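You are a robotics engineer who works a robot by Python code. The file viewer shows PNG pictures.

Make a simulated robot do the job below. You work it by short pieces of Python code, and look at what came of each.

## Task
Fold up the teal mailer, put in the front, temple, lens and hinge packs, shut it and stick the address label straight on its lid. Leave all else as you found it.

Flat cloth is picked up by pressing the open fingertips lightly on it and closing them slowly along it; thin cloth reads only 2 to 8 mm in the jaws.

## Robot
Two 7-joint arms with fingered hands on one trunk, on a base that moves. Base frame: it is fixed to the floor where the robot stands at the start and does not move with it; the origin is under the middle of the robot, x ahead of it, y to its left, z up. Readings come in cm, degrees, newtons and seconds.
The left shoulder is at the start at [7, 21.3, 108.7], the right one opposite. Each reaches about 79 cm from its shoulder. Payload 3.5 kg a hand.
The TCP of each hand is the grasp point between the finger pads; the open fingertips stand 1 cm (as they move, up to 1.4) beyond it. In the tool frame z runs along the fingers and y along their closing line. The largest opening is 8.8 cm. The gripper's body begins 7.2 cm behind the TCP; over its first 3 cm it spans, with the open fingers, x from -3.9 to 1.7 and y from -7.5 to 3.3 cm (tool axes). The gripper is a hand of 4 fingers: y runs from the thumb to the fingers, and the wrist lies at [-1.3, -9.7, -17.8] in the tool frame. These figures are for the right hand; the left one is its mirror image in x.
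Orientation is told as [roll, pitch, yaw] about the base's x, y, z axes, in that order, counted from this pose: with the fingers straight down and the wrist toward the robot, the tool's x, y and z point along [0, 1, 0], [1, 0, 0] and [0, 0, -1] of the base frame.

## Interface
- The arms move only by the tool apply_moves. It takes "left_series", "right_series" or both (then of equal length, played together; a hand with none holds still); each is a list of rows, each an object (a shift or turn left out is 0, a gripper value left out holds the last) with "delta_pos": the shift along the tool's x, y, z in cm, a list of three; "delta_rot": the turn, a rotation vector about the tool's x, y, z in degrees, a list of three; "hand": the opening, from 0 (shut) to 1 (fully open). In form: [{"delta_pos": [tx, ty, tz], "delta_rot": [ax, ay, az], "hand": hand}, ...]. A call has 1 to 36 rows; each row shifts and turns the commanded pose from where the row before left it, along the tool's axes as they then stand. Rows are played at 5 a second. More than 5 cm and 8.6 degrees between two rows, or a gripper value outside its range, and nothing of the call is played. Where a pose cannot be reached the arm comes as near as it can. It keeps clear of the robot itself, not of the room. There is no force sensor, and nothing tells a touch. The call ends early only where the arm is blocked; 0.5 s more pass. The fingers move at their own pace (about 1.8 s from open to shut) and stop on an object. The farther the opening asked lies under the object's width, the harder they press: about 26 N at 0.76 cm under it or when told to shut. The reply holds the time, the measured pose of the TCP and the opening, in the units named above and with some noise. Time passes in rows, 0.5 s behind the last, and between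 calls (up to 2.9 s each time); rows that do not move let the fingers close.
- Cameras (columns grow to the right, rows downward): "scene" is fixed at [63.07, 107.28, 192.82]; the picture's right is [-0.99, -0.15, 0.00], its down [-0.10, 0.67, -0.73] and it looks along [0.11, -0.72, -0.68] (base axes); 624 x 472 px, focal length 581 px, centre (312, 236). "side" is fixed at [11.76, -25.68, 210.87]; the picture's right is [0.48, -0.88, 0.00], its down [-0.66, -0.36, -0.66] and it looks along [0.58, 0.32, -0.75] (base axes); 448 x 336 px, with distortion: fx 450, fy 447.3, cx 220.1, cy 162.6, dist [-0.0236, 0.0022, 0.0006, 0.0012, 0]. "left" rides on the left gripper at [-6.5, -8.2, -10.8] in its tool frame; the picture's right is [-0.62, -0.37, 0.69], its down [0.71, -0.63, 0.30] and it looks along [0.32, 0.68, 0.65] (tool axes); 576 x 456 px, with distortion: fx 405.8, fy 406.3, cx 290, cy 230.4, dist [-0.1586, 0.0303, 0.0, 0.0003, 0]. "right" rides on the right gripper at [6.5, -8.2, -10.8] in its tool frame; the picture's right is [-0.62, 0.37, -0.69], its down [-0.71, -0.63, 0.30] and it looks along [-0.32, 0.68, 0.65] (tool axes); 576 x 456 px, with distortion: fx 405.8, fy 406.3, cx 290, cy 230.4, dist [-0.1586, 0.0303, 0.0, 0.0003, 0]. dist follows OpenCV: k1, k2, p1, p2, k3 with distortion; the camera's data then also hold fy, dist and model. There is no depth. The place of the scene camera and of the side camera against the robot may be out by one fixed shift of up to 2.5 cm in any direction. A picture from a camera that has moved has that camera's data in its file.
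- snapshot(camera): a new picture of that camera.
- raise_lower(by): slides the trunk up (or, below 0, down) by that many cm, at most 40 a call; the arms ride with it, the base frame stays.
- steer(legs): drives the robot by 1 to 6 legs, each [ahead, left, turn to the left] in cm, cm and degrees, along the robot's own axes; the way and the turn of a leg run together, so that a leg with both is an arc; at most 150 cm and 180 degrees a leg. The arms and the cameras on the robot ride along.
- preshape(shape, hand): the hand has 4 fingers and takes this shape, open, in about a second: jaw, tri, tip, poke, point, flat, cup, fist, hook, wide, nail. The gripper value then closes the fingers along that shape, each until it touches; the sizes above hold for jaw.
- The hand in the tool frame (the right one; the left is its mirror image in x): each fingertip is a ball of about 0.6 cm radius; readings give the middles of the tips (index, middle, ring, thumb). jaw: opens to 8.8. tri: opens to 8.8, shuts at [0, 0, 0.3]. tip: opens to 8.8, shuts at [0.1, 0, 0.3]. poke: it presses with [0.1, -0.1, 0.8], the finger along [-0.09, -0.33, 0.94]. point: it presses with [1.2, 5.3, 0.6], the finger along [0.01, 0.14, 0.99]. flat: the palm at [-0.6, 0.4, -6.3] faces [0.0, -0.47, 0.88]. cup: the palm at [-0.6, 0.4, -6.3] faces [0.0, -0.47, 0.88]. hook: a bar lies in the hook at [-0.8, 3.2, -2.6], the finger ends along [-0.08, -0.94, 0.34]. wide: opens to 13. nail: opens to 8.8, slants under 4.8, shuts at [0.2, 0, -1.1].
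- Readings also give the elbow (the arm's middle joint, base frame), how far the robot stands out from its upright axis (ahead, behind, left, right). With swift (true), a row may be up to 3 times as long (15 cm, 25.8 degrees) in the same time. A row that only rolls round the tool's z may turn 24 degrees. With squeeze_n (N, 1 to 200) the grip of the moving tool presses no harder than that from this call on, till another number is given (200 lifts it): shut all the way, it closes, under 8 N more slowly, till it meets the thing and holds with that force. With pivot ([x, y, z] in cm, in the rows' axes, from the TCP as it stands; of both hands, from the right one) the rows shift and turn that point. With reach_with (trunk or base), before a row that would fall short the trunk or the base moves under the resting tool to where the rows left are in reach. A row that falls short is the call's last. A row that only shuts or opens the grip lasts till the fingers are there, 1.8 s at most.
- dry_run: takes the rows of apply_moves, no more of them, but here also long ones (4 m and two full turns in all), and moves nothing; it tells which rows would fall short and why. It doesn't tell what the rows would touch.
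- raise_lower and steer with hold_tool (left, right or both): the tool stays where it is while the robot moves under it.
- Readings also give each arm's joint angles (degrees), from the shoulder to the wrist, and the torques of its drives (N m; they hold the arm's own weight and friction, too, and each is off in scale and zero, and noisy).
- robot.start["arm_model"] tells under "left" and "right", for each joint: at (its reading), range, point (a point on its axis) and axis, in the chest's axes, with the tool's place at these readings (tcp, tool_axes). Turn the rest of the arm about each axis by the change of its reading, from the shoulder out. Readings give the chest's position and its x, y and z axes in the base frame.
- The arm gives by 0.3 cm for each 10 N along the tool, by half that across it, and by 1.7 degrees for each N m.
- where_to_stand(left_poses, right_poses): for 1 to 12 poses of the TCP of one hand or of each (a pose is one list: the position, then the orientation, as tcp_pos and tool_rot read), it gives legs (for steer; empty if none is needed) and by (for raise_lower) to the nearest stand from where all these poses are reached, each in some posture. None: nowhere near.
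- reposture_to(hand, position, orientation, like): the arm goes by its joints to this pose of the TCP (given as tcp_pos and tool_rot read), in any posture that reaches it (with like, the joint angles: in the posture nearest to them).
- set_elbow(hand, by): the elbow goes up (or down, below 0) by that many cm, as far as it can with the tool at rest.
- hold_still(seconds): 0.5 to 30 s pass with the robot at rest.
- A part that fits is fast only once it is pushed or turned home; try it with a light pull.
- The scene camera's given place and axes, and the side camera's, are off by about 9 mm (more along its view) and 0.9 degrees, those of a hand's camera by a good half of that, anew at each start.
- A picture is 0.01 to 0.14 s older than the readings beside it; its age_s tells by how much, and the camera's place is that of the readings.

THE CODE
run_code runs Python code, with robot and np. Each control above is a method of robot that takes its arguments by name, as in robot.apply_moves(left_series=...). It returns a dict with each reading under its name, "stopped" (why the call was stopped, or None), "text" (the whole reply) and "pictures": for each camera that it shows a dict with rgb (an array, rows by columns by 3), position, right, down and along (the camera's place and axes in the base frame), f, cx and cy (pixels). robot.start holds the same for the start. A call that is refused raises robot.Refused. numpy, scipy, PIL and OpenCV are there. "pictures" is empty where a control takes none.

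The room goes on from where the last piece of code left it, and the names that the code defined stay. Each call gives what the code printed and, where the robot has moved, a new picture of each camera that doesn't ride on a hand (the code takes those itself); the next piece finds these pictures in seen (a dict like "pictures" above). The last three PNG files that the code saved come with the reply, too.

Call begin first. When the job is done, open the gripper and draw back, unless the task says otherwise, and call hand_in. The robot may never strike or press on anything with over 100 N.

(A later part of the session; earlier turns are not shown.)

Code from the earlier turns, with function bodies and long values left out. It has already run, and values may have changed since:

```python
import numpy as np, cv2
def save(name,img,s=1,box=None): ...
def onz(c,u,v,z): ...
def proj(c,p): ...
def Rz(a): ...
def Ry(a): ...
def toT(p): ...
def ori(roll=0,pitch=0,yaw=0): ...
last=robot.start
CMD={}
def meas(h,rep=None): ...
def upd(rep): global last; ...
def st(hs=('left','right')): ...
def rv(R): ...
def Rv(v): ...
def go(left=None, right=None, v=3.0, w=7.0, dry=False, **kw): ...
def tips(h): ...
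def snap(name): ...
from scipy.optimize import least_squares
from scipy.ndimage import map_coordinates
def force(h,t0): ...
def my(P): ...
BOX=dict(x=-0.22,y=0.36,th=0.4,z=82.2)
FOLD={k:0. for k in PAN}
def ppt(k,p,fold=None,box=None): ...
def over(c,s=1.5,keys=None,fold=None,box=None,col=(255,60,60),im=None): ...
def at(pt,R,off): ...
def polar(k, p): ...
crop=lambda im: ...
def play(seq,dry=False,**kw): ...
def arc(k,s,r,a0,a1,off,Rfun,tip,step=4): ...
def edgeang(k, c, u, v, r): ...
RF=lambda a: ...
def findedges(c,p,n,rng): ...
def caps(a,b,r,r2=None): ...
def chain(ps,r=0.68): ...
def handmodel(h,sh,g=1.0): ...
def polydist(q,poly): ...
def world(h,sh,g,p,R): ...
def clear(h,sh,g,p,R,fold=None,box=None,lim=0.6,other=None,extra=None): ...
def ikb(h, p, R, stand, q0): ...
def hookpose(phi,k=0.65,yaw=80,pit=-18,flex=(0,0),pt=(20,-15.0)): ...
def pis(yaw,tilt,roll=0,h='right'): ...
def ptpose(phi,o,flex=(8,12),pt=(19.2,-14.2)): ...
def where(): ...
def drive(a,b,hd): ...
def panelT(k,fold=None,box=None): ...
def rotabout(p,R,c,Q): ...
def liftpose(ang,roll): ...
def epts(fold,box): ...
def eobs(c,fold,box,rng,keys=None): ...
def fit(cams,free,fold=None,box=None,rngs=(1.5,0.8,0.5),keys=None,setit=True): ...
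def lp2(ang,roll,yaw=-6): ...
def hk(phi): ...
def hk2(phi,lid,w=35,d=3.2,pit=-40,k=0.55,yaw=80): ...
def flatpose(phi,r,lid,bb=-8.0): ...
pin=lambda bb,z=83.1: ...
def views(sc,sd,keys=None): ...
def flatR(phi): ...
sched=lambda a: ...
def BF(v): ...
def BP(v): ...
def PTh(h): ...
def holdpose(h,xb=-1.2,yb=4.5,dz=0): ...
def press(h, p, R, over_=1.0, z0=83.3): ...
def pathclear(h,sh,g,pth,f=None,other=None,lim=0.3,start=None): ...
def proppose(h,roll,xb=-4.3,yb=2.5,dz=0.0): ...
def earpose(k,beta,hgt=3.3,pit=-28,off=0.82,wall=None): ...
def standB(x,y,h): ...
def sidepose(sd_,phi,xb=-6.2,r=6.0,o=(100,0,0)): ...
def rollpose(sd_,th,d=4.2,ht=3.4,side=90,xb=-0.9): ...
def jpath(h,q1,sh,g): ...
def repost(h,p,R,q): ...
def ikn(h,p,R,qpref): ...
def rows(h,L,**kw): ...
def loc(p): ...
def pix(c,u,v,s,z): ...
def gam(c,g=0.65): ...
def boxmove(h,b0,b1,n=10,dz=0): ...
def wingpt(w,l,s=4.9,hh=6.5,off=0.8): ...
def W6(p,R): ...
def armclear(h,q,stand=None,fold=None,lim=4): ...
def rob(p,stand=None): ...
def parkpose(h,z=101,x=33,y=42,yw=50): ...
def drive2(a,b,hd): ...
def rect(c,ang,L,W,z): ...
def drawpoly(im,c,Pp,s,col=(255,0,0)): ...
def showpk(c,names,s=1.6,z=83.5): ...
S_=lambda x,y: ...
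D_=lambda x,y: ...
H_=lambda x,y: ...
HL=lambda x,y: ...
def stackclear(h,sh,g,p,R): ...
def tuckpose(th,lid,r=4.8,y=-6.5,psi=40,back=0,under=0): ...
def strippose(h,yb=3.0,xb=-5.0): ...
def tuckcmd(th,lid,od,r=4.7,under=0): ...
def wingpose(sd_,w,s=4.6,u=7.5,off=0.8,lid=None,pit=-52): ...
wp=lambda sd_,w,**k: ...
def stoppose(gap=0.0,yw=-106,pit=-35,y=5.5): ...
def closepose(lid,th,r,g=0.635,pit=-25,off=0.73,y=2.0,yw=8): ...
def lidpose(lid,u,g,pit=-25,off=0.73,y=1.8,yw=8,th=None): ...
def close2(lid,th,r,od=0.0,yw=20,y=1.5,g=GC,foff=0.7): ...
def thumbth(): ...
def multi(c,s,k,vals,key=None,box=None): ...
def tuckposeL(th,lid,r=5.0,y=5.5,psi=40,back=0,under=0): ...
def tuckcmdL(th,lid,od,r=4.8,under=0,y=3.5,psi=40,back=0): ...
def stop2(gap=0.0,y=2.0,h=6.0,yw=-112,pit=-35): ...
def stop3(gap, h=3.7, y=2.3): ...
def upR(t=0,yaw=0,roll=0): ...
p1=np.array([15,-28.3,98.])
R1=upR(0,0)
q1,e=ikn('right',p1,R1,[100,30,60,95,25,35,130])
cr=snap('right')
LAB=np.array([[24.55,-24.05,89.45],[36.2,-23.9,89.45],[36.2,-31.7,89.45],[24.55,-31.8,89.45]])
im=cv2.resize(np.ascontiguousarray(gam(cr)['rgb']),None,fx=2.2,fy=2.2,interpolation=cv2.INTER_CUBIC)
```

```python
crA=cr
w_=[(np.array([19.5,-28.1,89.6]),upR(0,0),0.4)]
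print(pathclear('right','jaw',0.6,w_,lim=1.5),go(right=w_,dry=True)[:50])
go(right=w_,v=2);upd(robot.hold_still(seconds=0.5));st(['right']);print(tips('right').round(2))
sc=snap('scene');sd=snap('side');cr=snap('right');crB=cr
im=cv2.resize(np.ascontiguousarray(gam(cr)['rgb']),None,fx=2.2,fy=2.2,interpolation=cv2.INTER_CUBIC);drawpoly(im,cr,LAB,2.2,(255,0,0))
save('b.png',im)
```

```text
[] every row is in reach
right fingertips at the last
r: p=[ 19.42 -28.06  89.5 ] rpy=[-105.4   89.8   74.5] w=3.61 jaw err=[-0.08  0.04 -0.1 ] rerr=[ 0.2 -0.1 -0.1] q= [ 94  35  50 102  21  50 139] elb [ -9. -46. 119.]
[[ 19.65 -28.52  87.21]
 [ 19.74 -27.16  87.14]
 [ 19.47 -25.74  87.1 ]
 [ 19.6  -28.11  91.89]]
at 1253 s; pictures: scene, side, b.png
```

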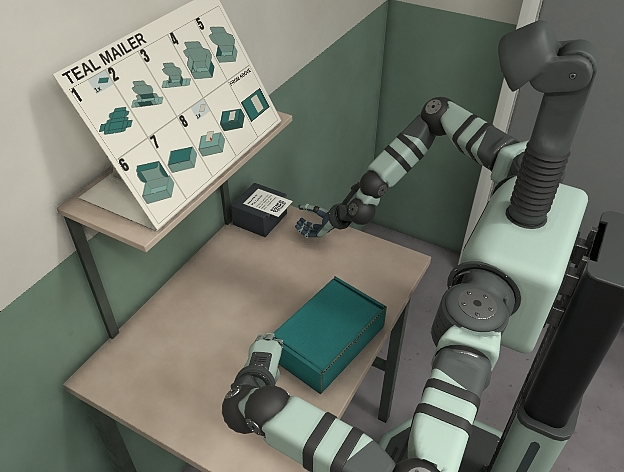

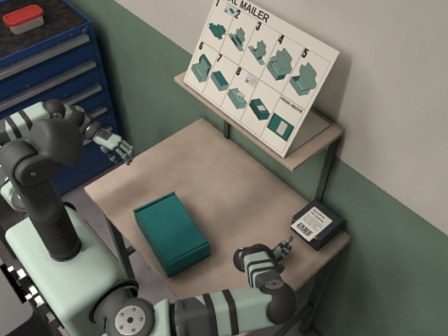

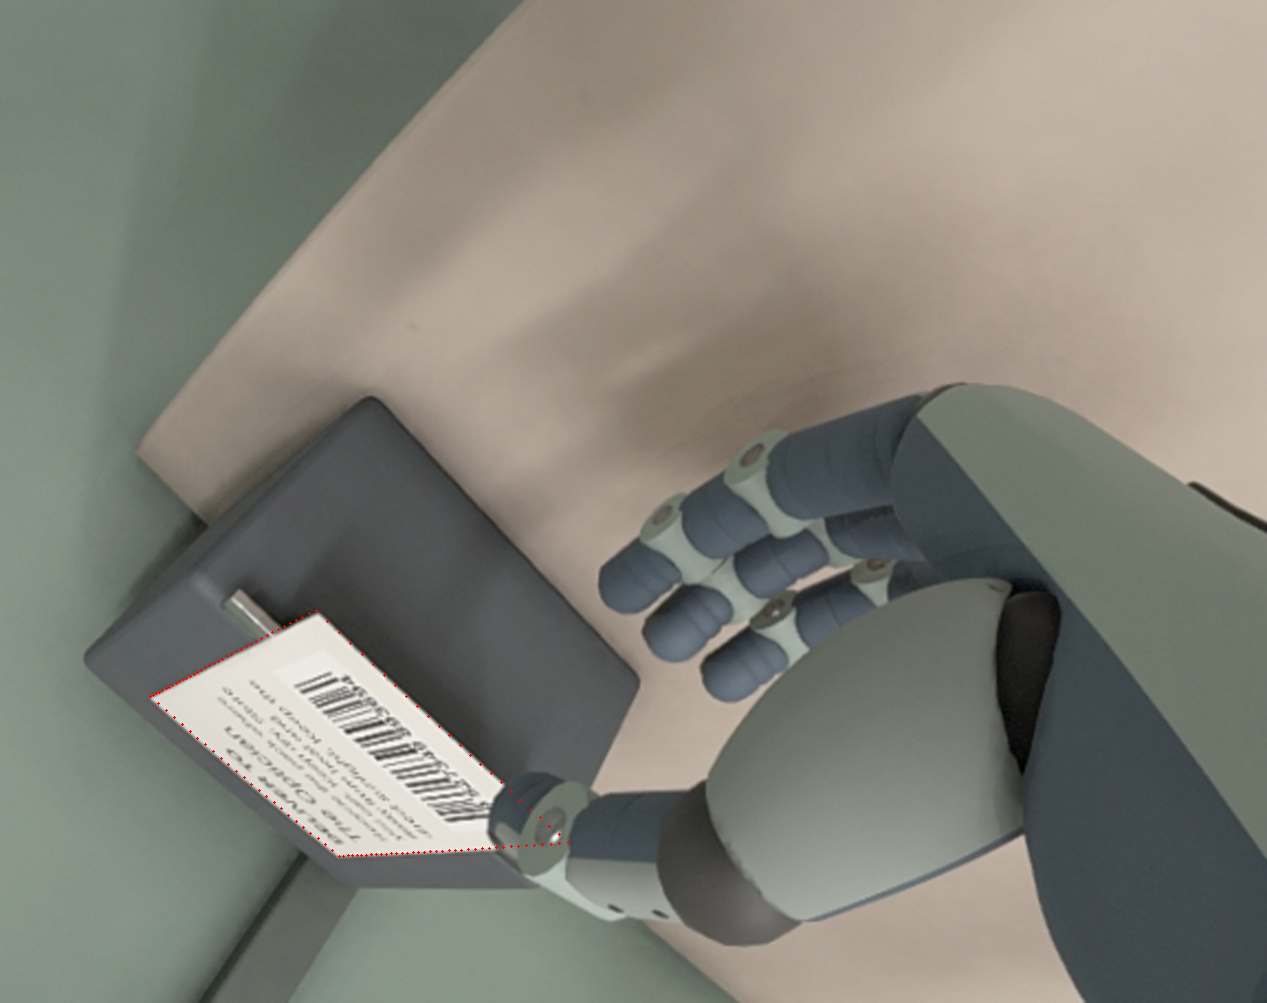

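```python
pk=np.array([25.75,-28.25,89.55])
go(right=[(pk,upR(0,0),0.3)],v=1.2);upd(robot.hold_still(seconds=0.5));st(['right']);print(tips('right').round(2))
sc=snap('scene');sd=snap('side');cr=snap('right');crC=cr
def labim(c,L,s=2.2):
    im=cv2.resize(np.ascontiguousarray(gam(c)['rgb']),None,fx=s,fy=s,interpolation=cv2.INTER_CUBIC)
    if L is not None: drawpoly(im,c,L,s,(255,0,0))
    return im
save('b.png',labim(cr,LAB))
save('a.png',np.hstack([labim(sc,LAB,7)[7*170:7*260,7*220:7*340],labim(sd,LAB,7)[7*185:7*275,7*250:7*360]]))
```

```text
r: p=[ 25.66 -28.06  89.37] rpy=[-106.6   89.7   73.4] w=2.7 jaw err=[-0.09  0.19 -0.18] rerr=[ 0.3 -0.1 -0. ] q= [ 92  29  52  86  20  39 137] elb [ -7. -43. 118.]
[[ 26.11 -28.59  87.5 ]
 [ 25.98 -27.15  87.46]
 [ 25.67 -25.73  87.45]
 [ 25.84 -28.05  91.32]]
at 1255 s; pictures: scene, side, b.png, a.png
```

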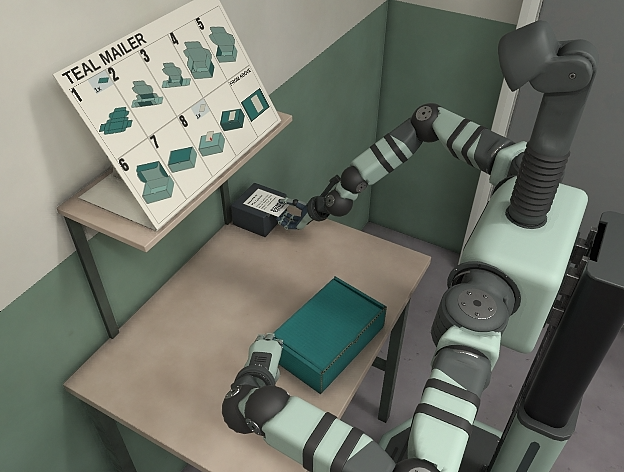

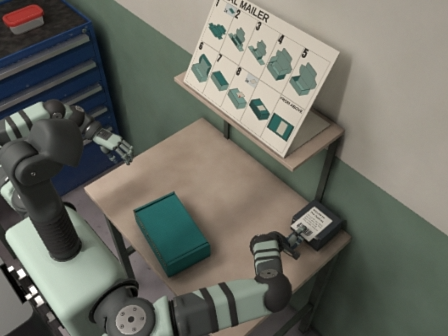

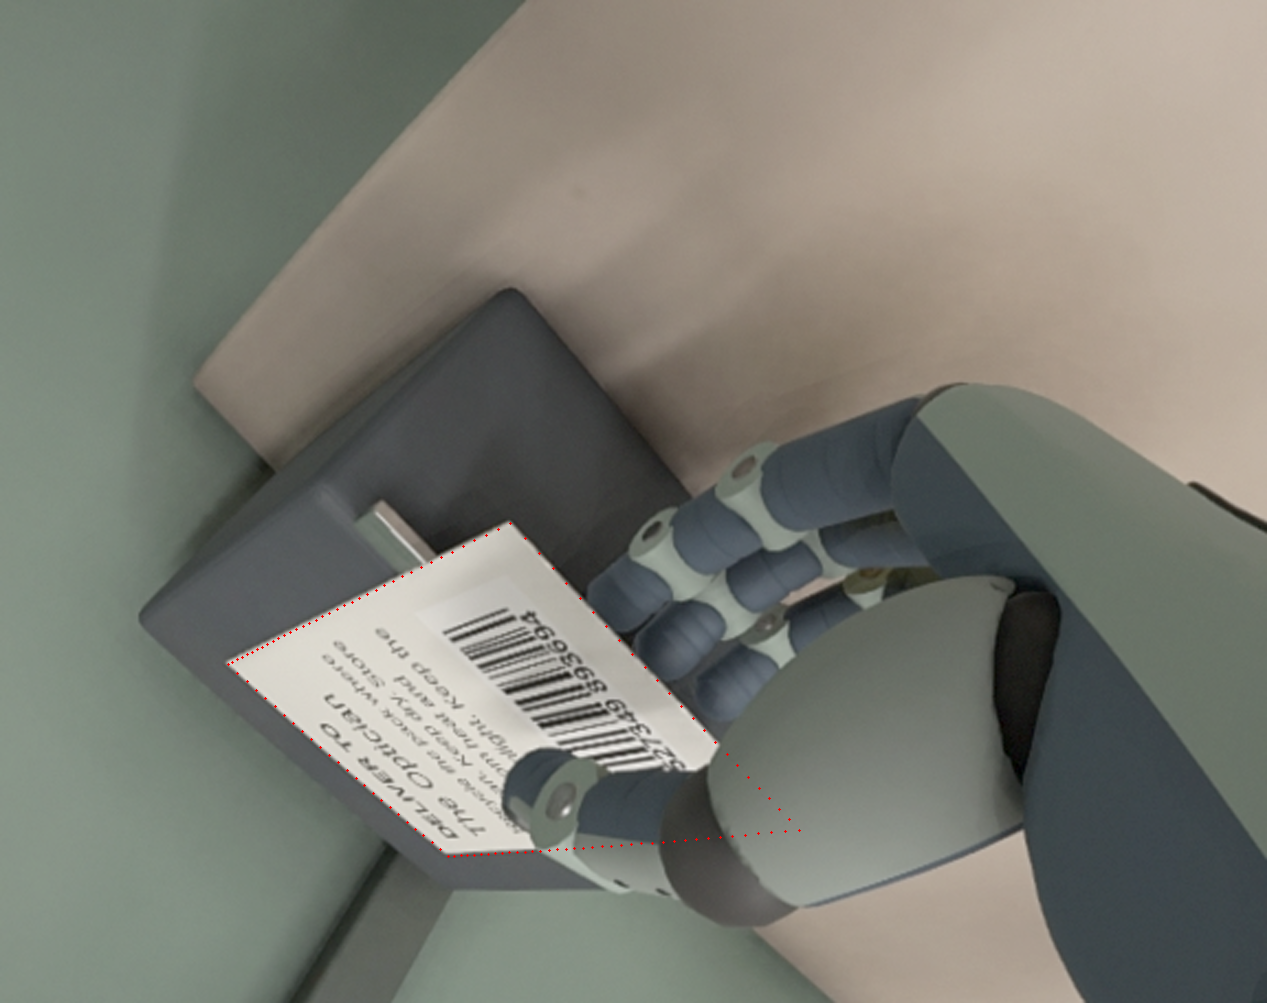

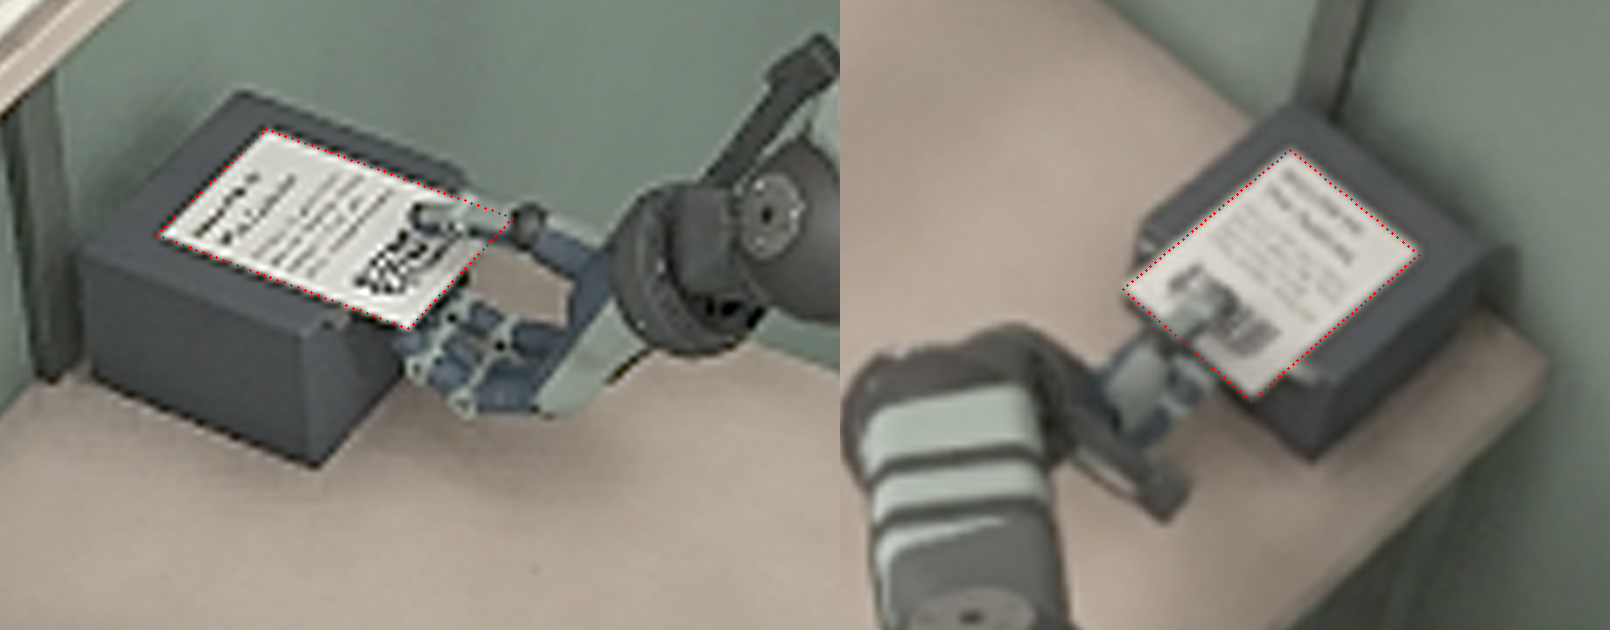

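```python
p,R=CMD['right'];p=p+[0,-0.1,0.08]
play({'right':[(p,R,g) for g in (0.24,0.18,0.12,0.07,0.03,0.0,0.0,0.0)]},squeeze_n=10)
upd(robot.hold_still(seconds=0.7));st(['right']);print(tips('right').round(2),np.array(last['right_fingertips']))
sc=snap('scene');sd=snap('side');cr=snap('right');crD=cr
save('b.png',labim(cr,LAB))
save('a.png',np.hstack([labim(sc,LAB,7)[7*170:7*260,7*220:7*340],labim(sd,LAB,7)[7*185:7*275,7*250:7*360]]))
```

```text
r: p=[ 25.74 -28.1   89.57] rpy=[-113.3   89.8   66.8] w=0.38 jaw err=[-0.01  0.25 -0.06] rerr=[ 0.2 -0.1  0.1] q= [ 92  29  52  86  20  39 137] elb [ -8. -43. 118.]
[[ 25.98 -28.46  89.22]
 [ 25.92 -27.16  88.93]
 [ 25.83 -25.74  89.11]
 [ 25.82 -28.07  89.96]] [[ 0.37  0.35  0.24]
 [-0.93  0.64  0.18]
 [-2.35  0.47  0.1 ]
 [-0.03 -0.39  0.08]]
at 1259 s; pictures: scene, side, b.png, a.png
```

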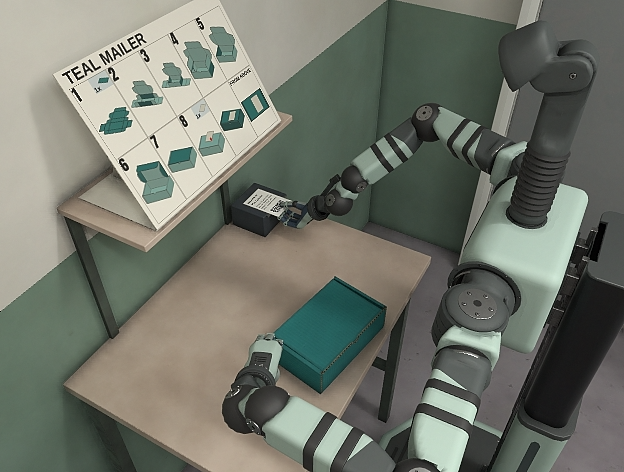

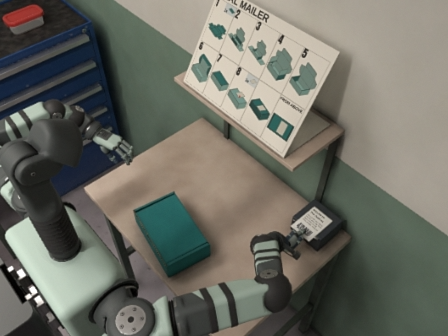

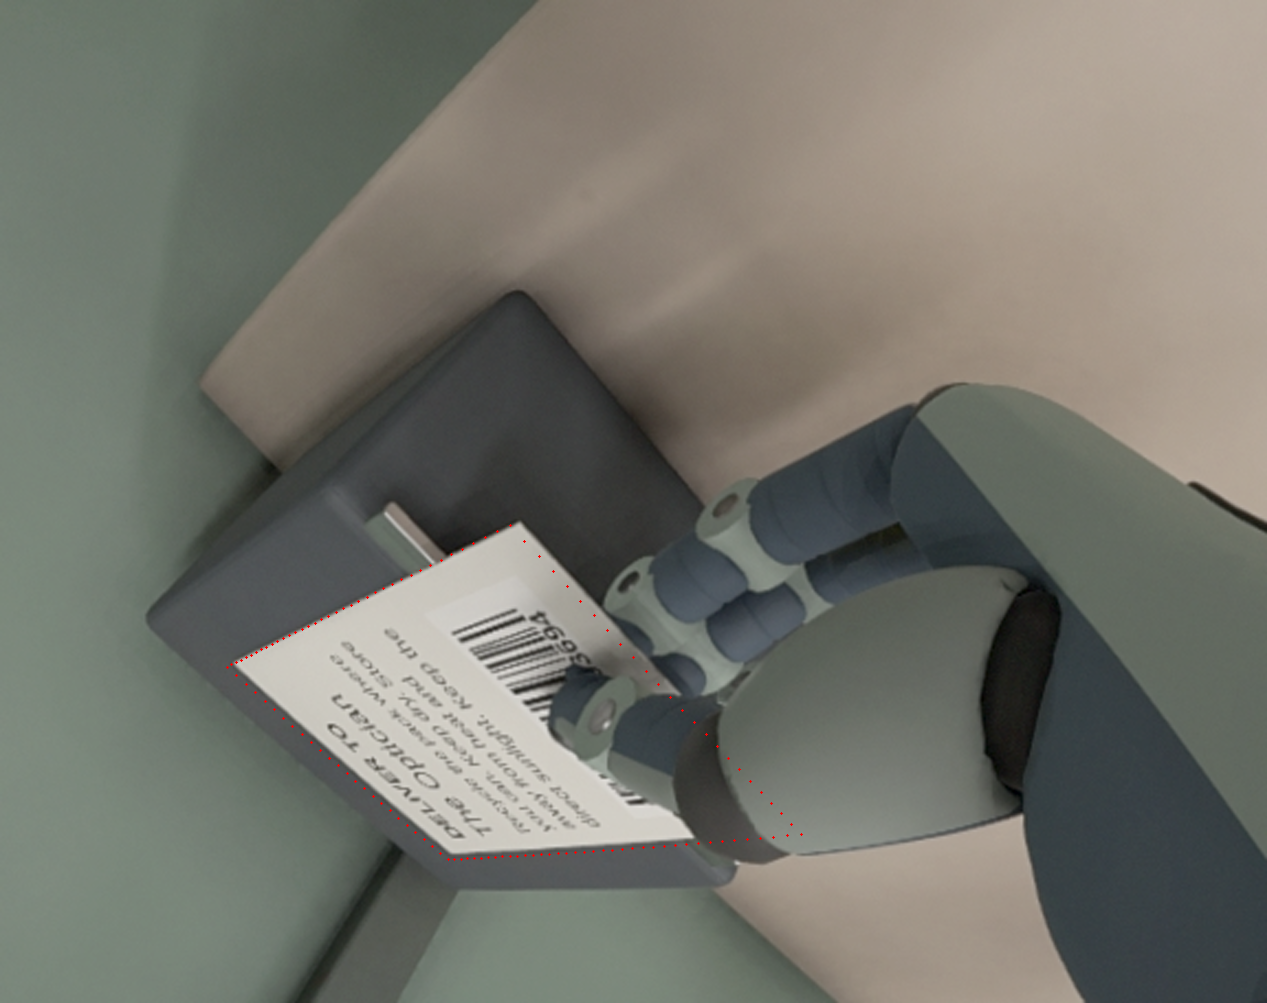

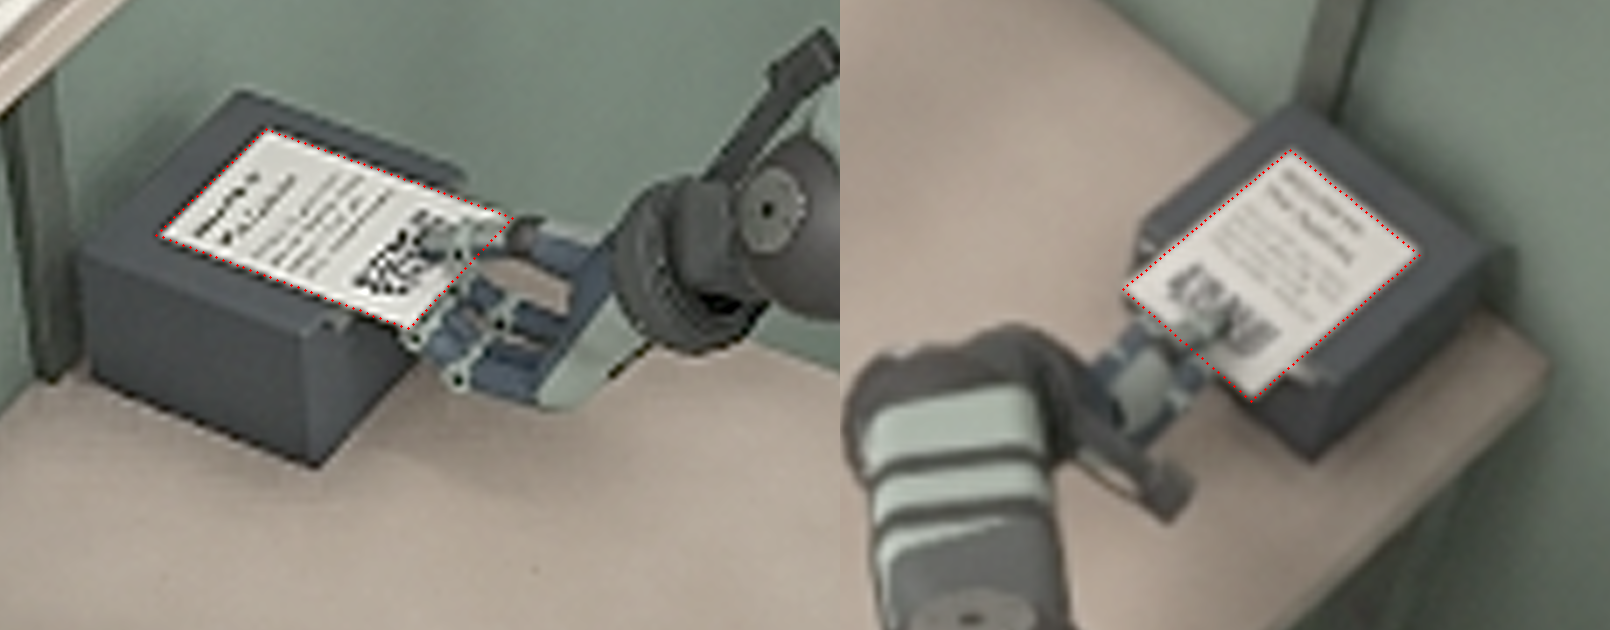

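```python
p,R=CMD['right'];t0=np.array(last['right_joint torques'])
go(right=[(p+[-0.6,0,1.0],R)],v=0.25)
upd(robot.hold_still(seconds=0.5));st(['right']);print(np.array(last['right_fingertips']),force('right',t0).round(1))
sc=snap('scene');sd=snap('side');cr=snap('right')
save('b.png',labim(cr,LAB))
save('a.png',np.hstack([labim(sc,LAB,7)[7*170:7*260,7*220:7*340],labim(sd,LAB,7)[7*185:7*275,7*250:7*360]]))
```

```text
r: p=[ 25.05 -28.24  90.55] rpy=[-110.    89.7   69.9] w=0.35 jaw err=[-0.1   0.11 -0.08] rerr=[ 0.3 -0.1 -0.1] q= [ 94  31  53  89  22  40 137] elb [ -8. -44. 119.]
[[ 0.45  0.43  0.19]
 [-0.9   0.43  0.26]
 [-2.3   0.49  0.04]
 [ 0.17 -0.29  0.08]] [-3.3 -0.8  0.8]
at 1261 s; pictures: scene, side, b.png, a.png
```

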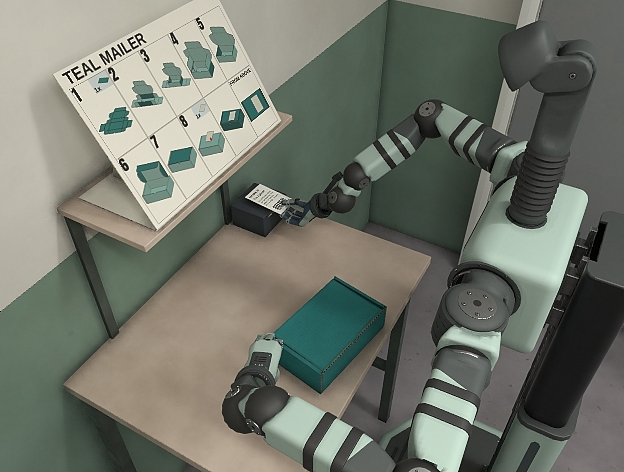

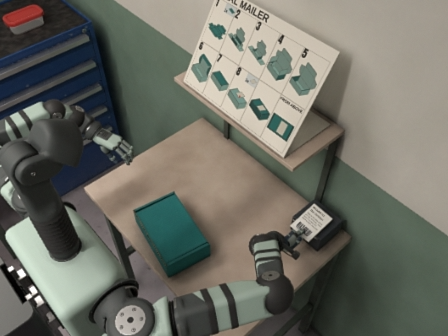

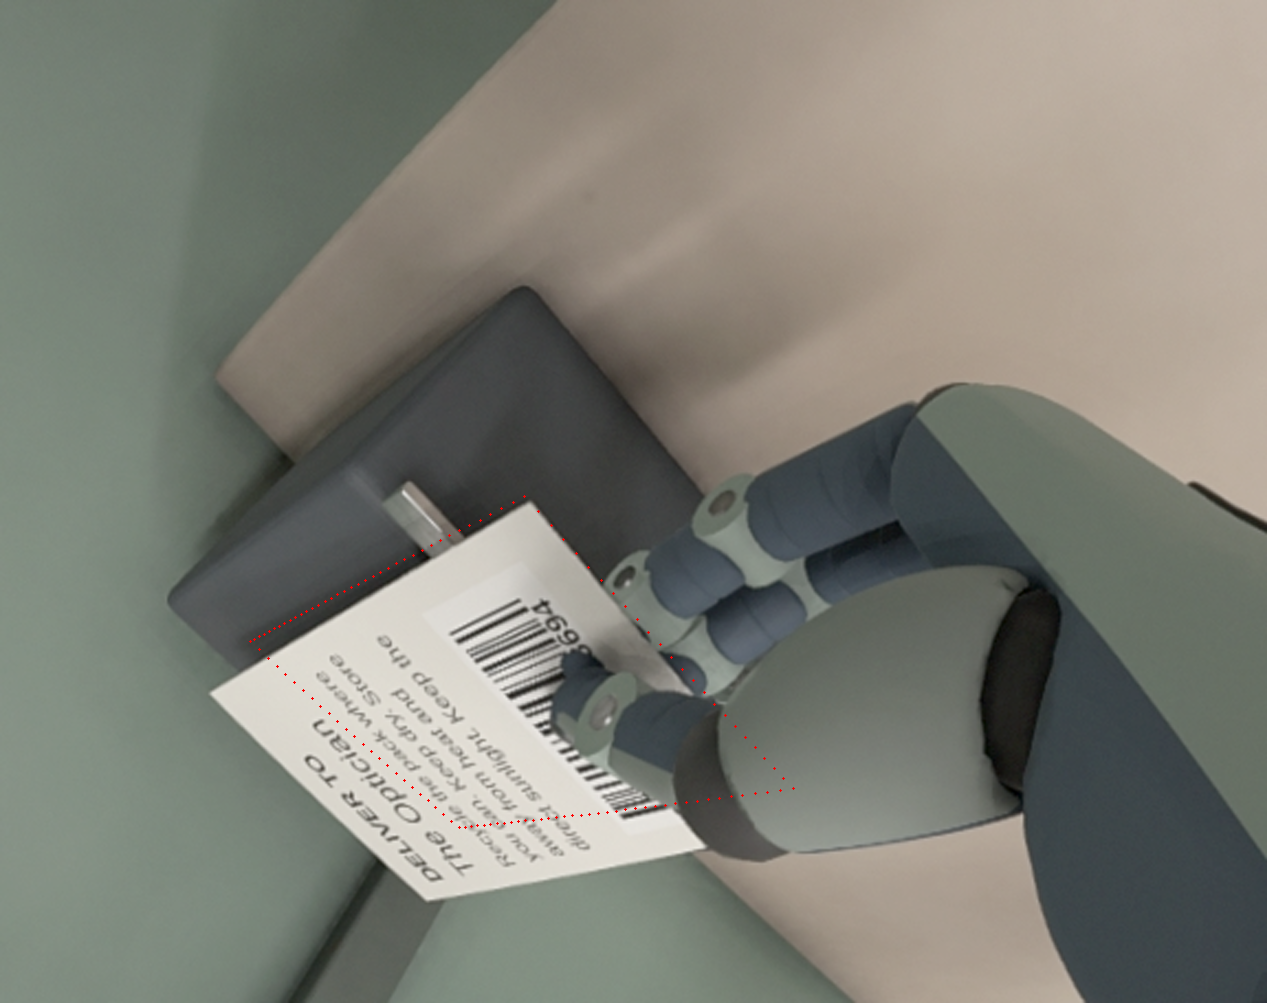

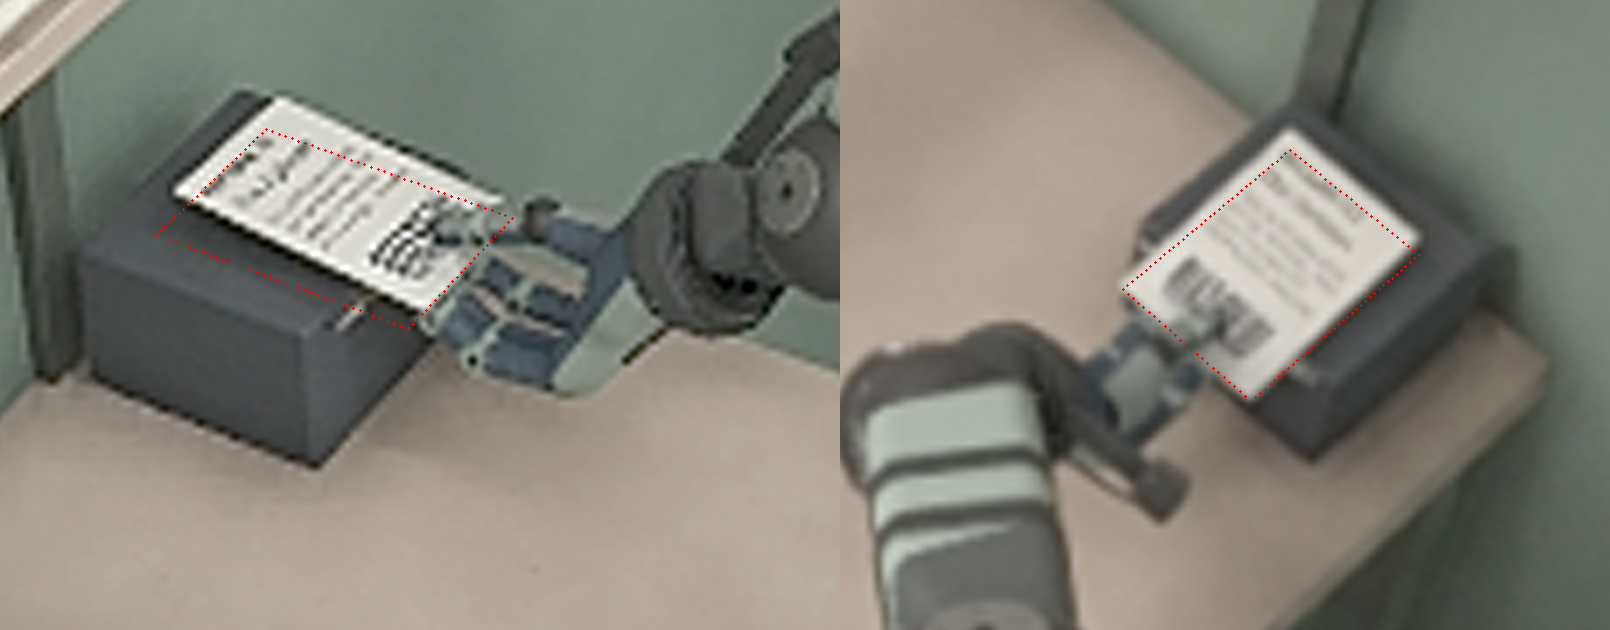

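```python
p,R=CMD['right']
go(right=[(p+[-2,0,1.5],R),(p+[-10,2,5],R)],v=1.2)
upd(robot.hold_still(seconds=0.5));st(['right'])
sc=snap('scene');sd=snap('side');cr=snap('right')
LW,LL=7.76,11.66
def labpts(c,Rl,w=None,l=None):
    w=w or LW;l=l or LL
    return c+np.array([[-l/2,w/2,0],[l/2,w/2,0],[l/2,-w/2,0],[-l/2,-w/2,0]])@Rl.T
def labfit(cams,c,Rl,rngs=(8,4,2.5,2),size=False,prior=None,verbose=True):
    x=np.r_[np.zeros(6),LW,LL]
    def P(x): return labpts(c+x[:3],Rv(x[3:6])@Rl,*(x[6:] if size else (LW,LL)))
    for r_ in rngs:
        obs=[];Q=P(x)
        for cam in cams:
            g=cam['rgb'].astype(float).min(2) if prior=='min' else cam['rgb'].astype(float).mean(2);o=[];cen=proj(cam,Q.mean(0))
            sc_=np.linalg.norm(proj(cam,Q[0])-proj(cam,Q[2]));rr=r_*(1 if sc_>100 else 0.5)+0.5
            for i in range(4):
                for t in np.linspace(0.06,0.94,22 if sc_>100 else 8):
                    X=Q[i]*(1-t)+Q[(i+1)%4]*t;u=proj(cam,X);d=proj(cam,X+(Q[(i+1)%4]-Q[i])*0.01)-u;n=np.array([d[1],-d[0]])/np.linalg.norm(d)
                    if n@(u-cen)<0:n=-n
                    if not(8<u[0]<g.shape[1]-8 and 8<u[1]<g.shape[0]-8): continue
                    s=np.arange(-rr-1,rr+1.01,0.25);pr=map_coordinates(g,[u[1]+s*n[1],u[0]+s*n[0]],order=1);dg=pr[:-6]-pr[6:];k=dg.argmax()
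                    if dg[k]>14 and pr[k]>0.75*np.percentile(g,99.7) and 0<k<len(dg)-1:
                        wv=np.clip(dg-dg[k]*0.6,0,None)*(abs(np.arange(len(dg))-k)<6);o.append((i,t,*(u+n*(wv@s[3:-3])/wv.sum()),*n))
            obs.append(np.array(o))
        def res(x):
            Q=P(x);out=[]
            for cam,o in zip(cams,obs):
                if len(o):
                    i=o[:,0].astype(int);X=Q[i]*(1-o[:,1:2])+Q[(i+1)%4]*o[:,1:2];out.append(((np.atleast_2d(proj(cam,X))-o[:,2:4])*o[:,4:6]).sum(1))
            return np.concatenate(out+[x[:3]/2,x[3:6]/10,(x[6:]-[LW,LL])/0.3])
        s=least_squares(res,x,loss='cauchy',f_scale=0.6);x=s.x
    if verbose: print('labfit n',[np.bincount(o[:,0].astype(int),minlength=4).tolist() if len(o) else 0 for o in obs],'med',np.median(abs(s.fun)).round(2),x.round(2))
    return c+x[:3],Rv(x[3:6])@Rl
# size on the dispenser
c0,Rl0=labfit([crA,crB,crC],LAB.mean(0),np.eye(3),rngs=(3,2,2),size=True);print(c0,rv(Rl0))
pm,Rm=meas('right')
Rl=Ry(-10);c=pm+Rl@[4.6,0.2,0]
c,Rl=labfit([cr],c,Rl,rngs=(20,12,6,3,2));print('in hand',Rm.T@(c-pm),rv(Rl))
save('b.png',labim(cr,labpts(c,Rl)))
u=proj(sc,c).astype(int);v=proj(sd,c).astype(int)
save('a.png',np.hstack([labim(sc,labpts(c,Rl),7)[7*(u[1]-45):7*(u[1]+45),7*(u[0]-55):7*(u[0]+55)],labim(sd,labpts(c,Rl),7)[7*(v[1]-45):7*(v[1]+45),7*(v[0]-55):7*(v[0]+55)]]))
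```

```text
r: p=[ 15.28 -26.32  95.68] rpy=[-112.4   89.7   67.6] w=0.35 jaw err=[0.13 0.03 0.05] rerr=[ 0.3 -0.1 -0. ] q= [100  37  59 117  46  55 158] elb [ -9. -47. 122.]
labfit n [[22, 22, 22, 20], [17, 22, 18, 16], [7, 22, 22, 4]] med 0.3 [ 0.1  -0.03 -0.04  0.03 -0.59  0.16  7.72 11.43]
[ 30.47 -27.89  89.41] [ 0.03 -0.59  0.16]
labfit n [[18, 22, 20, 0]] med 0.05 [ 0.31  0.14 -0.46  3.04  2.33  1.32  7.76 11.66]
in hand [-0.34 -0.33  4.84] [ 3.14 -7.67  1.05]
at 1264 s; pictures: scene, side, b.png, a.png
```

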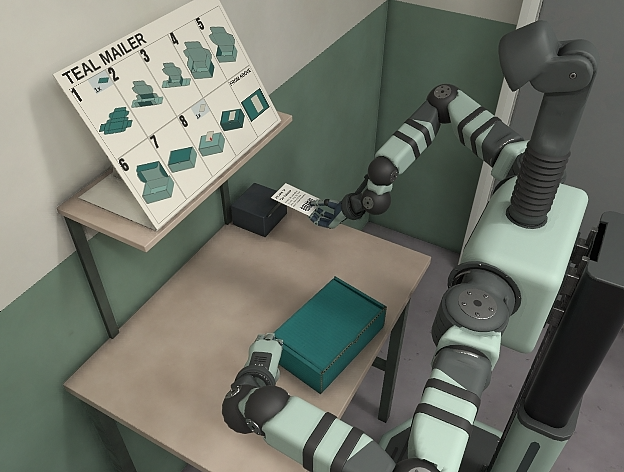

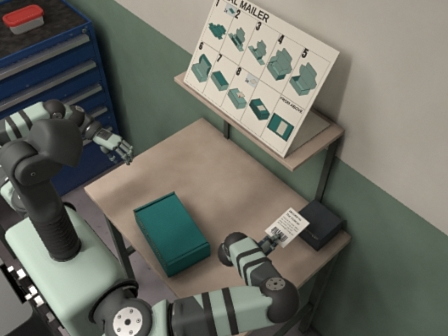

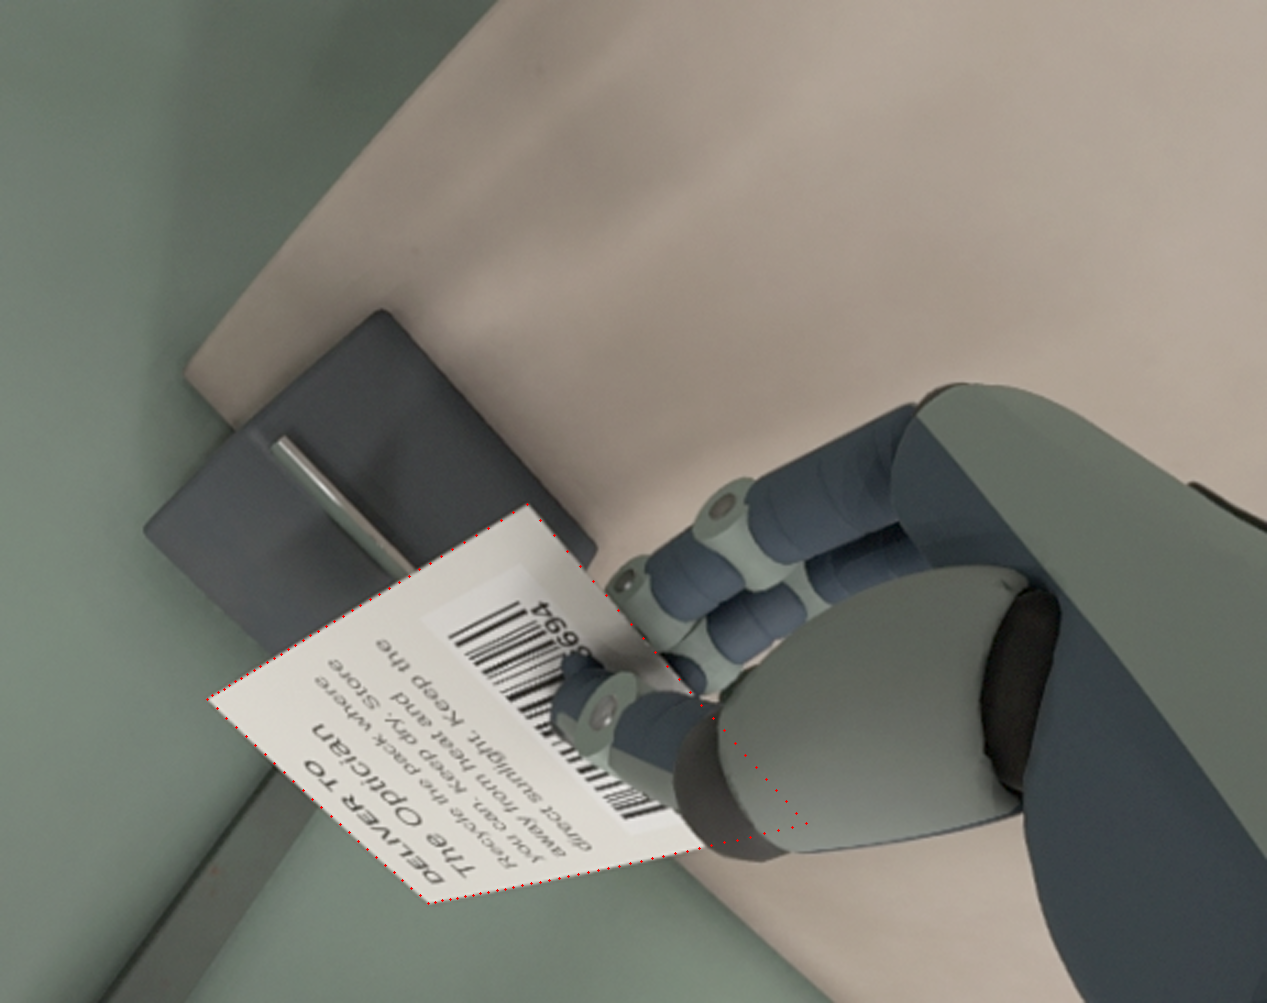

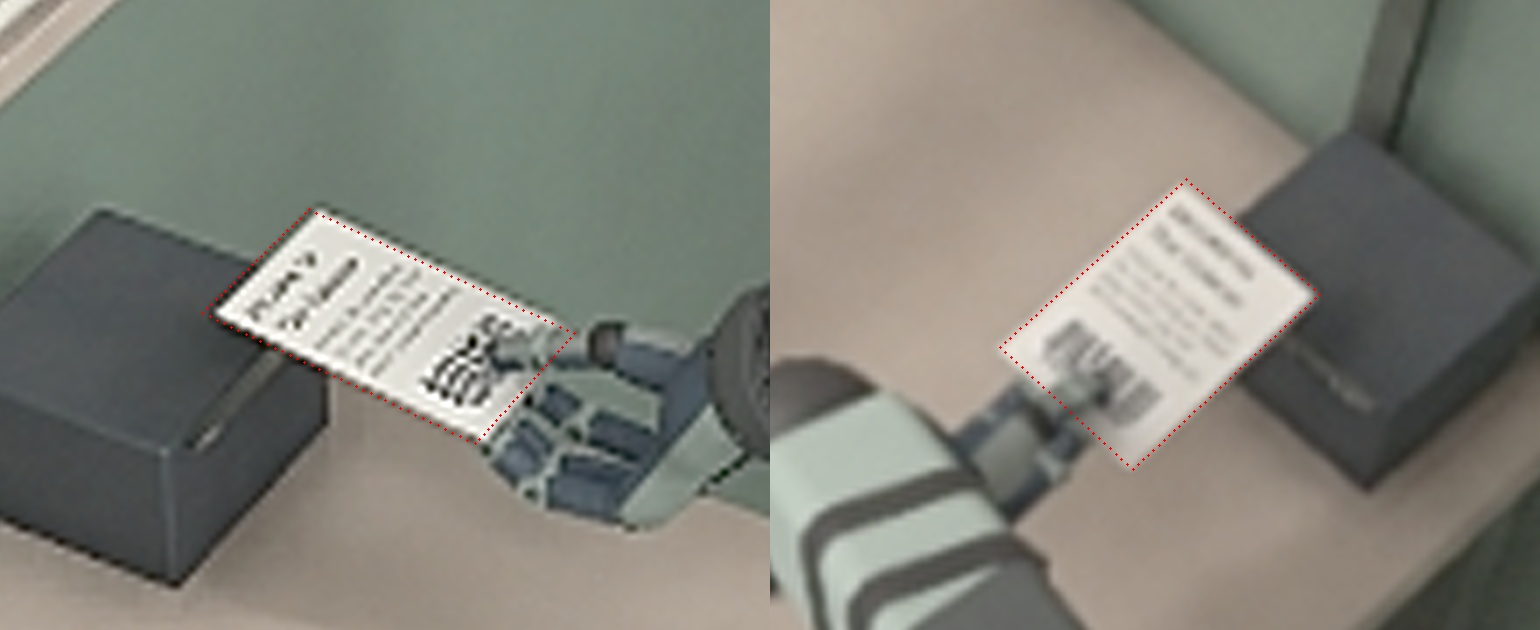

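```python
LW,LL=7.70,11.45
c,Rl=labfit([cr],c,Rl,rngs=(4,3,2));pm,Rm=meas('right');cH,RH=Rm.T@(c-pm),Rm.T@Rl;print('in hand',cH.round(2),rv(Rl).round(1),'tail',(Rm.T@(c-Rl[:,0]*LL/2-pm)).round(2))
f_,b_=fit([sc,sd],['x','y','th','B','lid'],keys=['sR','sL','lid','base','B','pL','pR','F'],rngs=(0.6,0.5,0.4),setit=False)
print(BOX,FOLD['B'],FOLD['lid'],loc(ppt('lid',[[14.8,0,-0.15],[29.4,0,-0.15]])))
Rb=Rz(BOX['th'])
for t in (20,25,30,35):
    for zz in (9.0,9.4,9.8):
        print(t,zz,clear('right','jaw',0,BP([-4.7,-2.3,zz]),upR(t,BOX['th']),lim=0.5),'|',clear('right','jaw',0.15,BP([-4.7,-2.3,zz+0.6]),upR(t,BOX['th']),lim=0.3))
pR=BP([-4.7,-2.3,9.5]);RR=upR(30,BOX['th'])
RLp=Rb@ori(0,-20,-85);pLp=at(BP([4.6,-2,8.2]),RLp,[-0.19,0.34,0.3])
print(clear('left','poke',1,pLp,RLp,lim=2,other=('right','jaw',0.15,pR,RR)))
for sx,sy,sh_ in [(-52,12,0),(-56,12,0),(-52,18,-10),(-56,18,-10),(-52,8,-10),(-56,8,-10),(-54,22,-22),(-56,2,0),(-52,2,10)]:
  for z in (119,112):
    s_=(*standB(sx,sy,sh_),z)
    q,e,w=ikb('right',pR,RR,s_,[100,35,65,110,40,40,140]);ql,el,wl=ikb('left',pLp,RLp,s_,[90,60,70,80,30,-50,-110])
    print((sx,sy,sh_,z),q,e,'|',ql,el)
```

```text
labfit n [[18, 22, 17, 0]] med 0.03 [-0.04 -0.05  0.07  0.02  0.09  0.06  7.7  11.45]
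in hand [-0.29 -0.4   4.81] [ 3.2 -7.6  1.1] tail [-0.19  0.34 -0.87]
fit {'x': '-4.26~0.0', 'y': '0.80~0.1', 'th': '-10.11~0.2', 'B': '92.29~0.3', 'lid': '84.88~15.6'} [193, 209] 0.23
{'x': -4.220110349598, 'y': 0.5493698901042267, 'th': -10.192722681595992, 'z': 82.2, 'pit': 0, 'rol': 0} 93.2045231788579 87.67571387113648 [[ 7.09 -0.    7.44]
 [-7.51 -0.    7.21]]
20 9.0 middle/F:-0.5 middle/lid:-0.4 middle/tuck:-0.4 ring/lid:0.1 ring/tuck:0.1 ring/F:0.3 index/lid:0.5 | middle/F:-0.3 middle/lid:-0.1 middle/tuck:-0.1
20 9.4 middle/F:-0.1 middle/lid:-0.0 middle/tuck:0.0 | middle/F:0.1 middle/lid:0.3 middle/tuck:0.3
20 9.8 middle/F:0.2 middle/lid:0.4 middle/tuck:0.4 | 
25 9.0 middle/F:-0.3 middle/lid:-0.1 middle/tuck:-0.1 ring/lid:0.4 ring/tuck:0.4 index/lid:0.5 ring/F:0.5 | middle/F:0.1 middle/lid:0.2 middle/tuck:0.2
25 9.4 middle/F:0.1 middle/lid:0.2 middle/tuck:0.3 | 
25 9.8  | 
30 9.0 middle/F:0.0 middle/lid:0.1 middle/tuck:0.2 index/lid:0.5 | 
30 9.4 middle/F:0.4 | 
30 9.8  | 
35 9.0 middle/F:0.3 middle/lid:0.4 middle/tuck:0.4 index/lid:0.5 | 
35 9.4  | 
35 9.8  | 
index/lid:0.2 thumb/lid:1.8 index/B:1.9
(-52, 12, 0, 119) [ 87.  38.  87. 121.  80.  26. 168.] 1.35 | [  83.    3.   74.   52.   19.  -31. -107.] 0.0
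(-52, 12, 0, 112) [102.  40.  85. 123.  80.  11. 168.] 2.26 | [  90.    6.   77.   59.   23.  -30. -102.] 0.0
(-56, 12, 0, 119) [ 93.  32.  79. 112.  75.  23. 168.] 0.0 | [ 80. -10.  63.  22.  10. -49. -99.] 0.01
(-56, 12, 0, 112) [103.  34.  82. 114.  80.  12. 168.] 0.66 | [  90.   -4.   70.   36.   19.  -44. -100.] 0.0
(-52, 18, -10, 119) [104.  29.  64. 116.  62.  19. 164.] 0.0 | [  82.   10.   77.   59.   19.  -22. -104.] 0.0
(-52, 18, -10, 112) [114.  30.  68. 119.  67.   9. 167.] 0.0 | [ 90.  13.  79.  65.  24. -22. -99.] 0.0
(-56, 18, -10, 119) [102.  27.  66. 105.  61.  16. 156.] 0.0 | [  82.    2.   73.   38.   17.  -35. -104.] 0.0
(-56, 18, -10, 112) [111.  28.  69. 108.  66.   7. 160.] 0.0 | [  90.    6.   75.   47.   22.  -33. -100.] 0.0
(-52, 8, -10, 119) [ 88.  15.  85. 107.  80.  25. 168.] 0.85 | [  83.   28.   76.   74.   19.  -23. -108.] 0.0
(-52, 8, -10, 112) [101.  17.  86. 109.  80.  11. 168.] 1.75 | [  91.   31.   78.   80.   24.  -23. -102.] 0.0
(-56, 8, -10, 119) [ 99.  10.  71.  98.  67.  16. 168.] 0.0 | [  83.   22.   75.   59.   19.  -32. -109.] 0.0
(-56, 8, -10, 112) [102.  12.  83. 100.  78.  11. 168.] 0.0 | [  91.   25.   77.   65.   24.  -32. -104.] 0.0
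(-54, 22, -22, 119) [100.  19.  68.  99.  58.  12. 146.] 0.0 | [  82.   22.   78.   63.   18.  -18. -102.] 0.0
(-54, 22, -22, 112) [109.  20.  72. 101.  63.   4. 150.] 0.0 | [ 90.  25.  79.  69.  23. -18. -97.] 0.0
(-56, 2, 0, 119) [ 88.  16.  86.  99.  80.  24. 168.] 1.48 | [  84.   11.   71.   45.   18.  -45. -111.] 0.0
(-56, 2, 0, 112) [101.  17.  85. 101.  80.   9. 168.] 2.41 | [  92.   14.   73.   53.   23.  -43. -107.] 0.0
(-52, 2, 10, 119) [ 80.  39.  94. 120.  80.  27. 168.] 4.54 | [  84.   -0.   70.   46.   19.  -44. -111.] 0.0
(-52, 2, 10, 112) [ 99.  39.  88. 121.  80.   8. 168.] 5.64 | [  92.    3.   74.   53.   23.  -42. -107.] 0.0
at 1264 s; pictures: none, as the robot has not moved
```

```python
S2=standB(-54,21,-21);print(np.round(S2,1),'start',toT([0,0,0]).round(1))
for u,v in [(116,132),(60,172),(20,200)]: print('chest foot',onz(sd,u,v,5).round(0))
for u,v in [(92,28),(10,75)]: print('chest top',onz(sd,u,v,90).round(0))
p,R=CMD['right']
w_=[(np.array([13,-24,101.]),upR(10,8))]
print(go(right=w_,dry=True)[:60]);print(ikn('right',*w_[0],last['right_joint angles']))
```

```text
[-53.7  30.8 -31.2] start [-62.4 -47.6   0. ]
chest foot [ 40. 128.   5.]
chest foot [ -3. 121.   5.]
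chest foot [-30. 118.   5.]
chest top [ 35. 115.  90.]
chest top [-10. 107.  90.]
every row is in reach
right fingertips at the last pose, as 
(array([111.96,  37.53,  64.28, 122.13,  58.27,  32.92, 161.71]), np.float64(0.004323024812067845))
at 1264 s; pictures: scene, side
```

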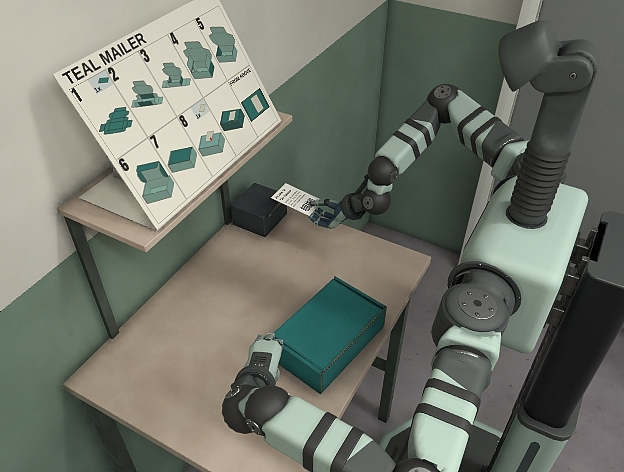

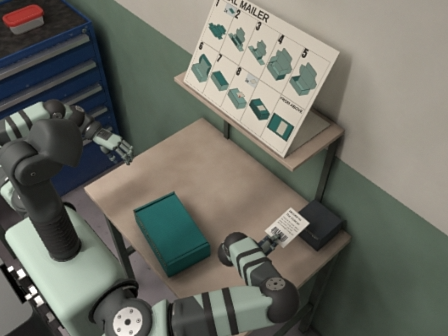

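```python
go(right=w_,v=1.5,w=4)
drive(-47.7,10,-15);drive(*S2);st()
sc=snap('scene');sd=snap('side');cr=snap('right')
pm,Rm=meas('right');c,Rl=labfit([cr],pm+Rm@cH,Rm@RH,rngs=(6,3,2));print('change',(Rm.T@(c-pm)-cH).round(2),rv(RH.T@Rm.T@Rl).round(1))
save('b.png',over(gam(cr),2.2,['lid','F','pL','pR'],im=labim(cr,labpts(c,Rl))))
```

```text
stand [-47.6  10.1 -15. ]
stand [-53.8  30.8 -31.2]
l: p=[ -4.94  40.24 101.78] rpy=[ -0.1 -25.  -98. ] w=4.33 jaw err=[0. 0. 0.] rerr=[0. 0. 0.] q= [  94  101   86  112   45  -47 -126] elb [-24.  72. 119.]
r: p=[-14.42  -9.91 101.02] rpy=[ -2.   79.8 154.6] w=0.31 jaw err=[0. 0. 0.] rerr=[0. 0. 0.] q= [112  38  66 123  59  33 162] elb [-47. -17. 127.]
labfit n [[18, 22, 22, 2]] med 0.08 [-0.09  0.1  -0.07 -1.99  1.22 -2.13  7.7  11.45]
change [-0.05  0.09 -0.11] [-2.2  0.2 -2.2]
at 1274 s; pictures: scene, side, b.png
```

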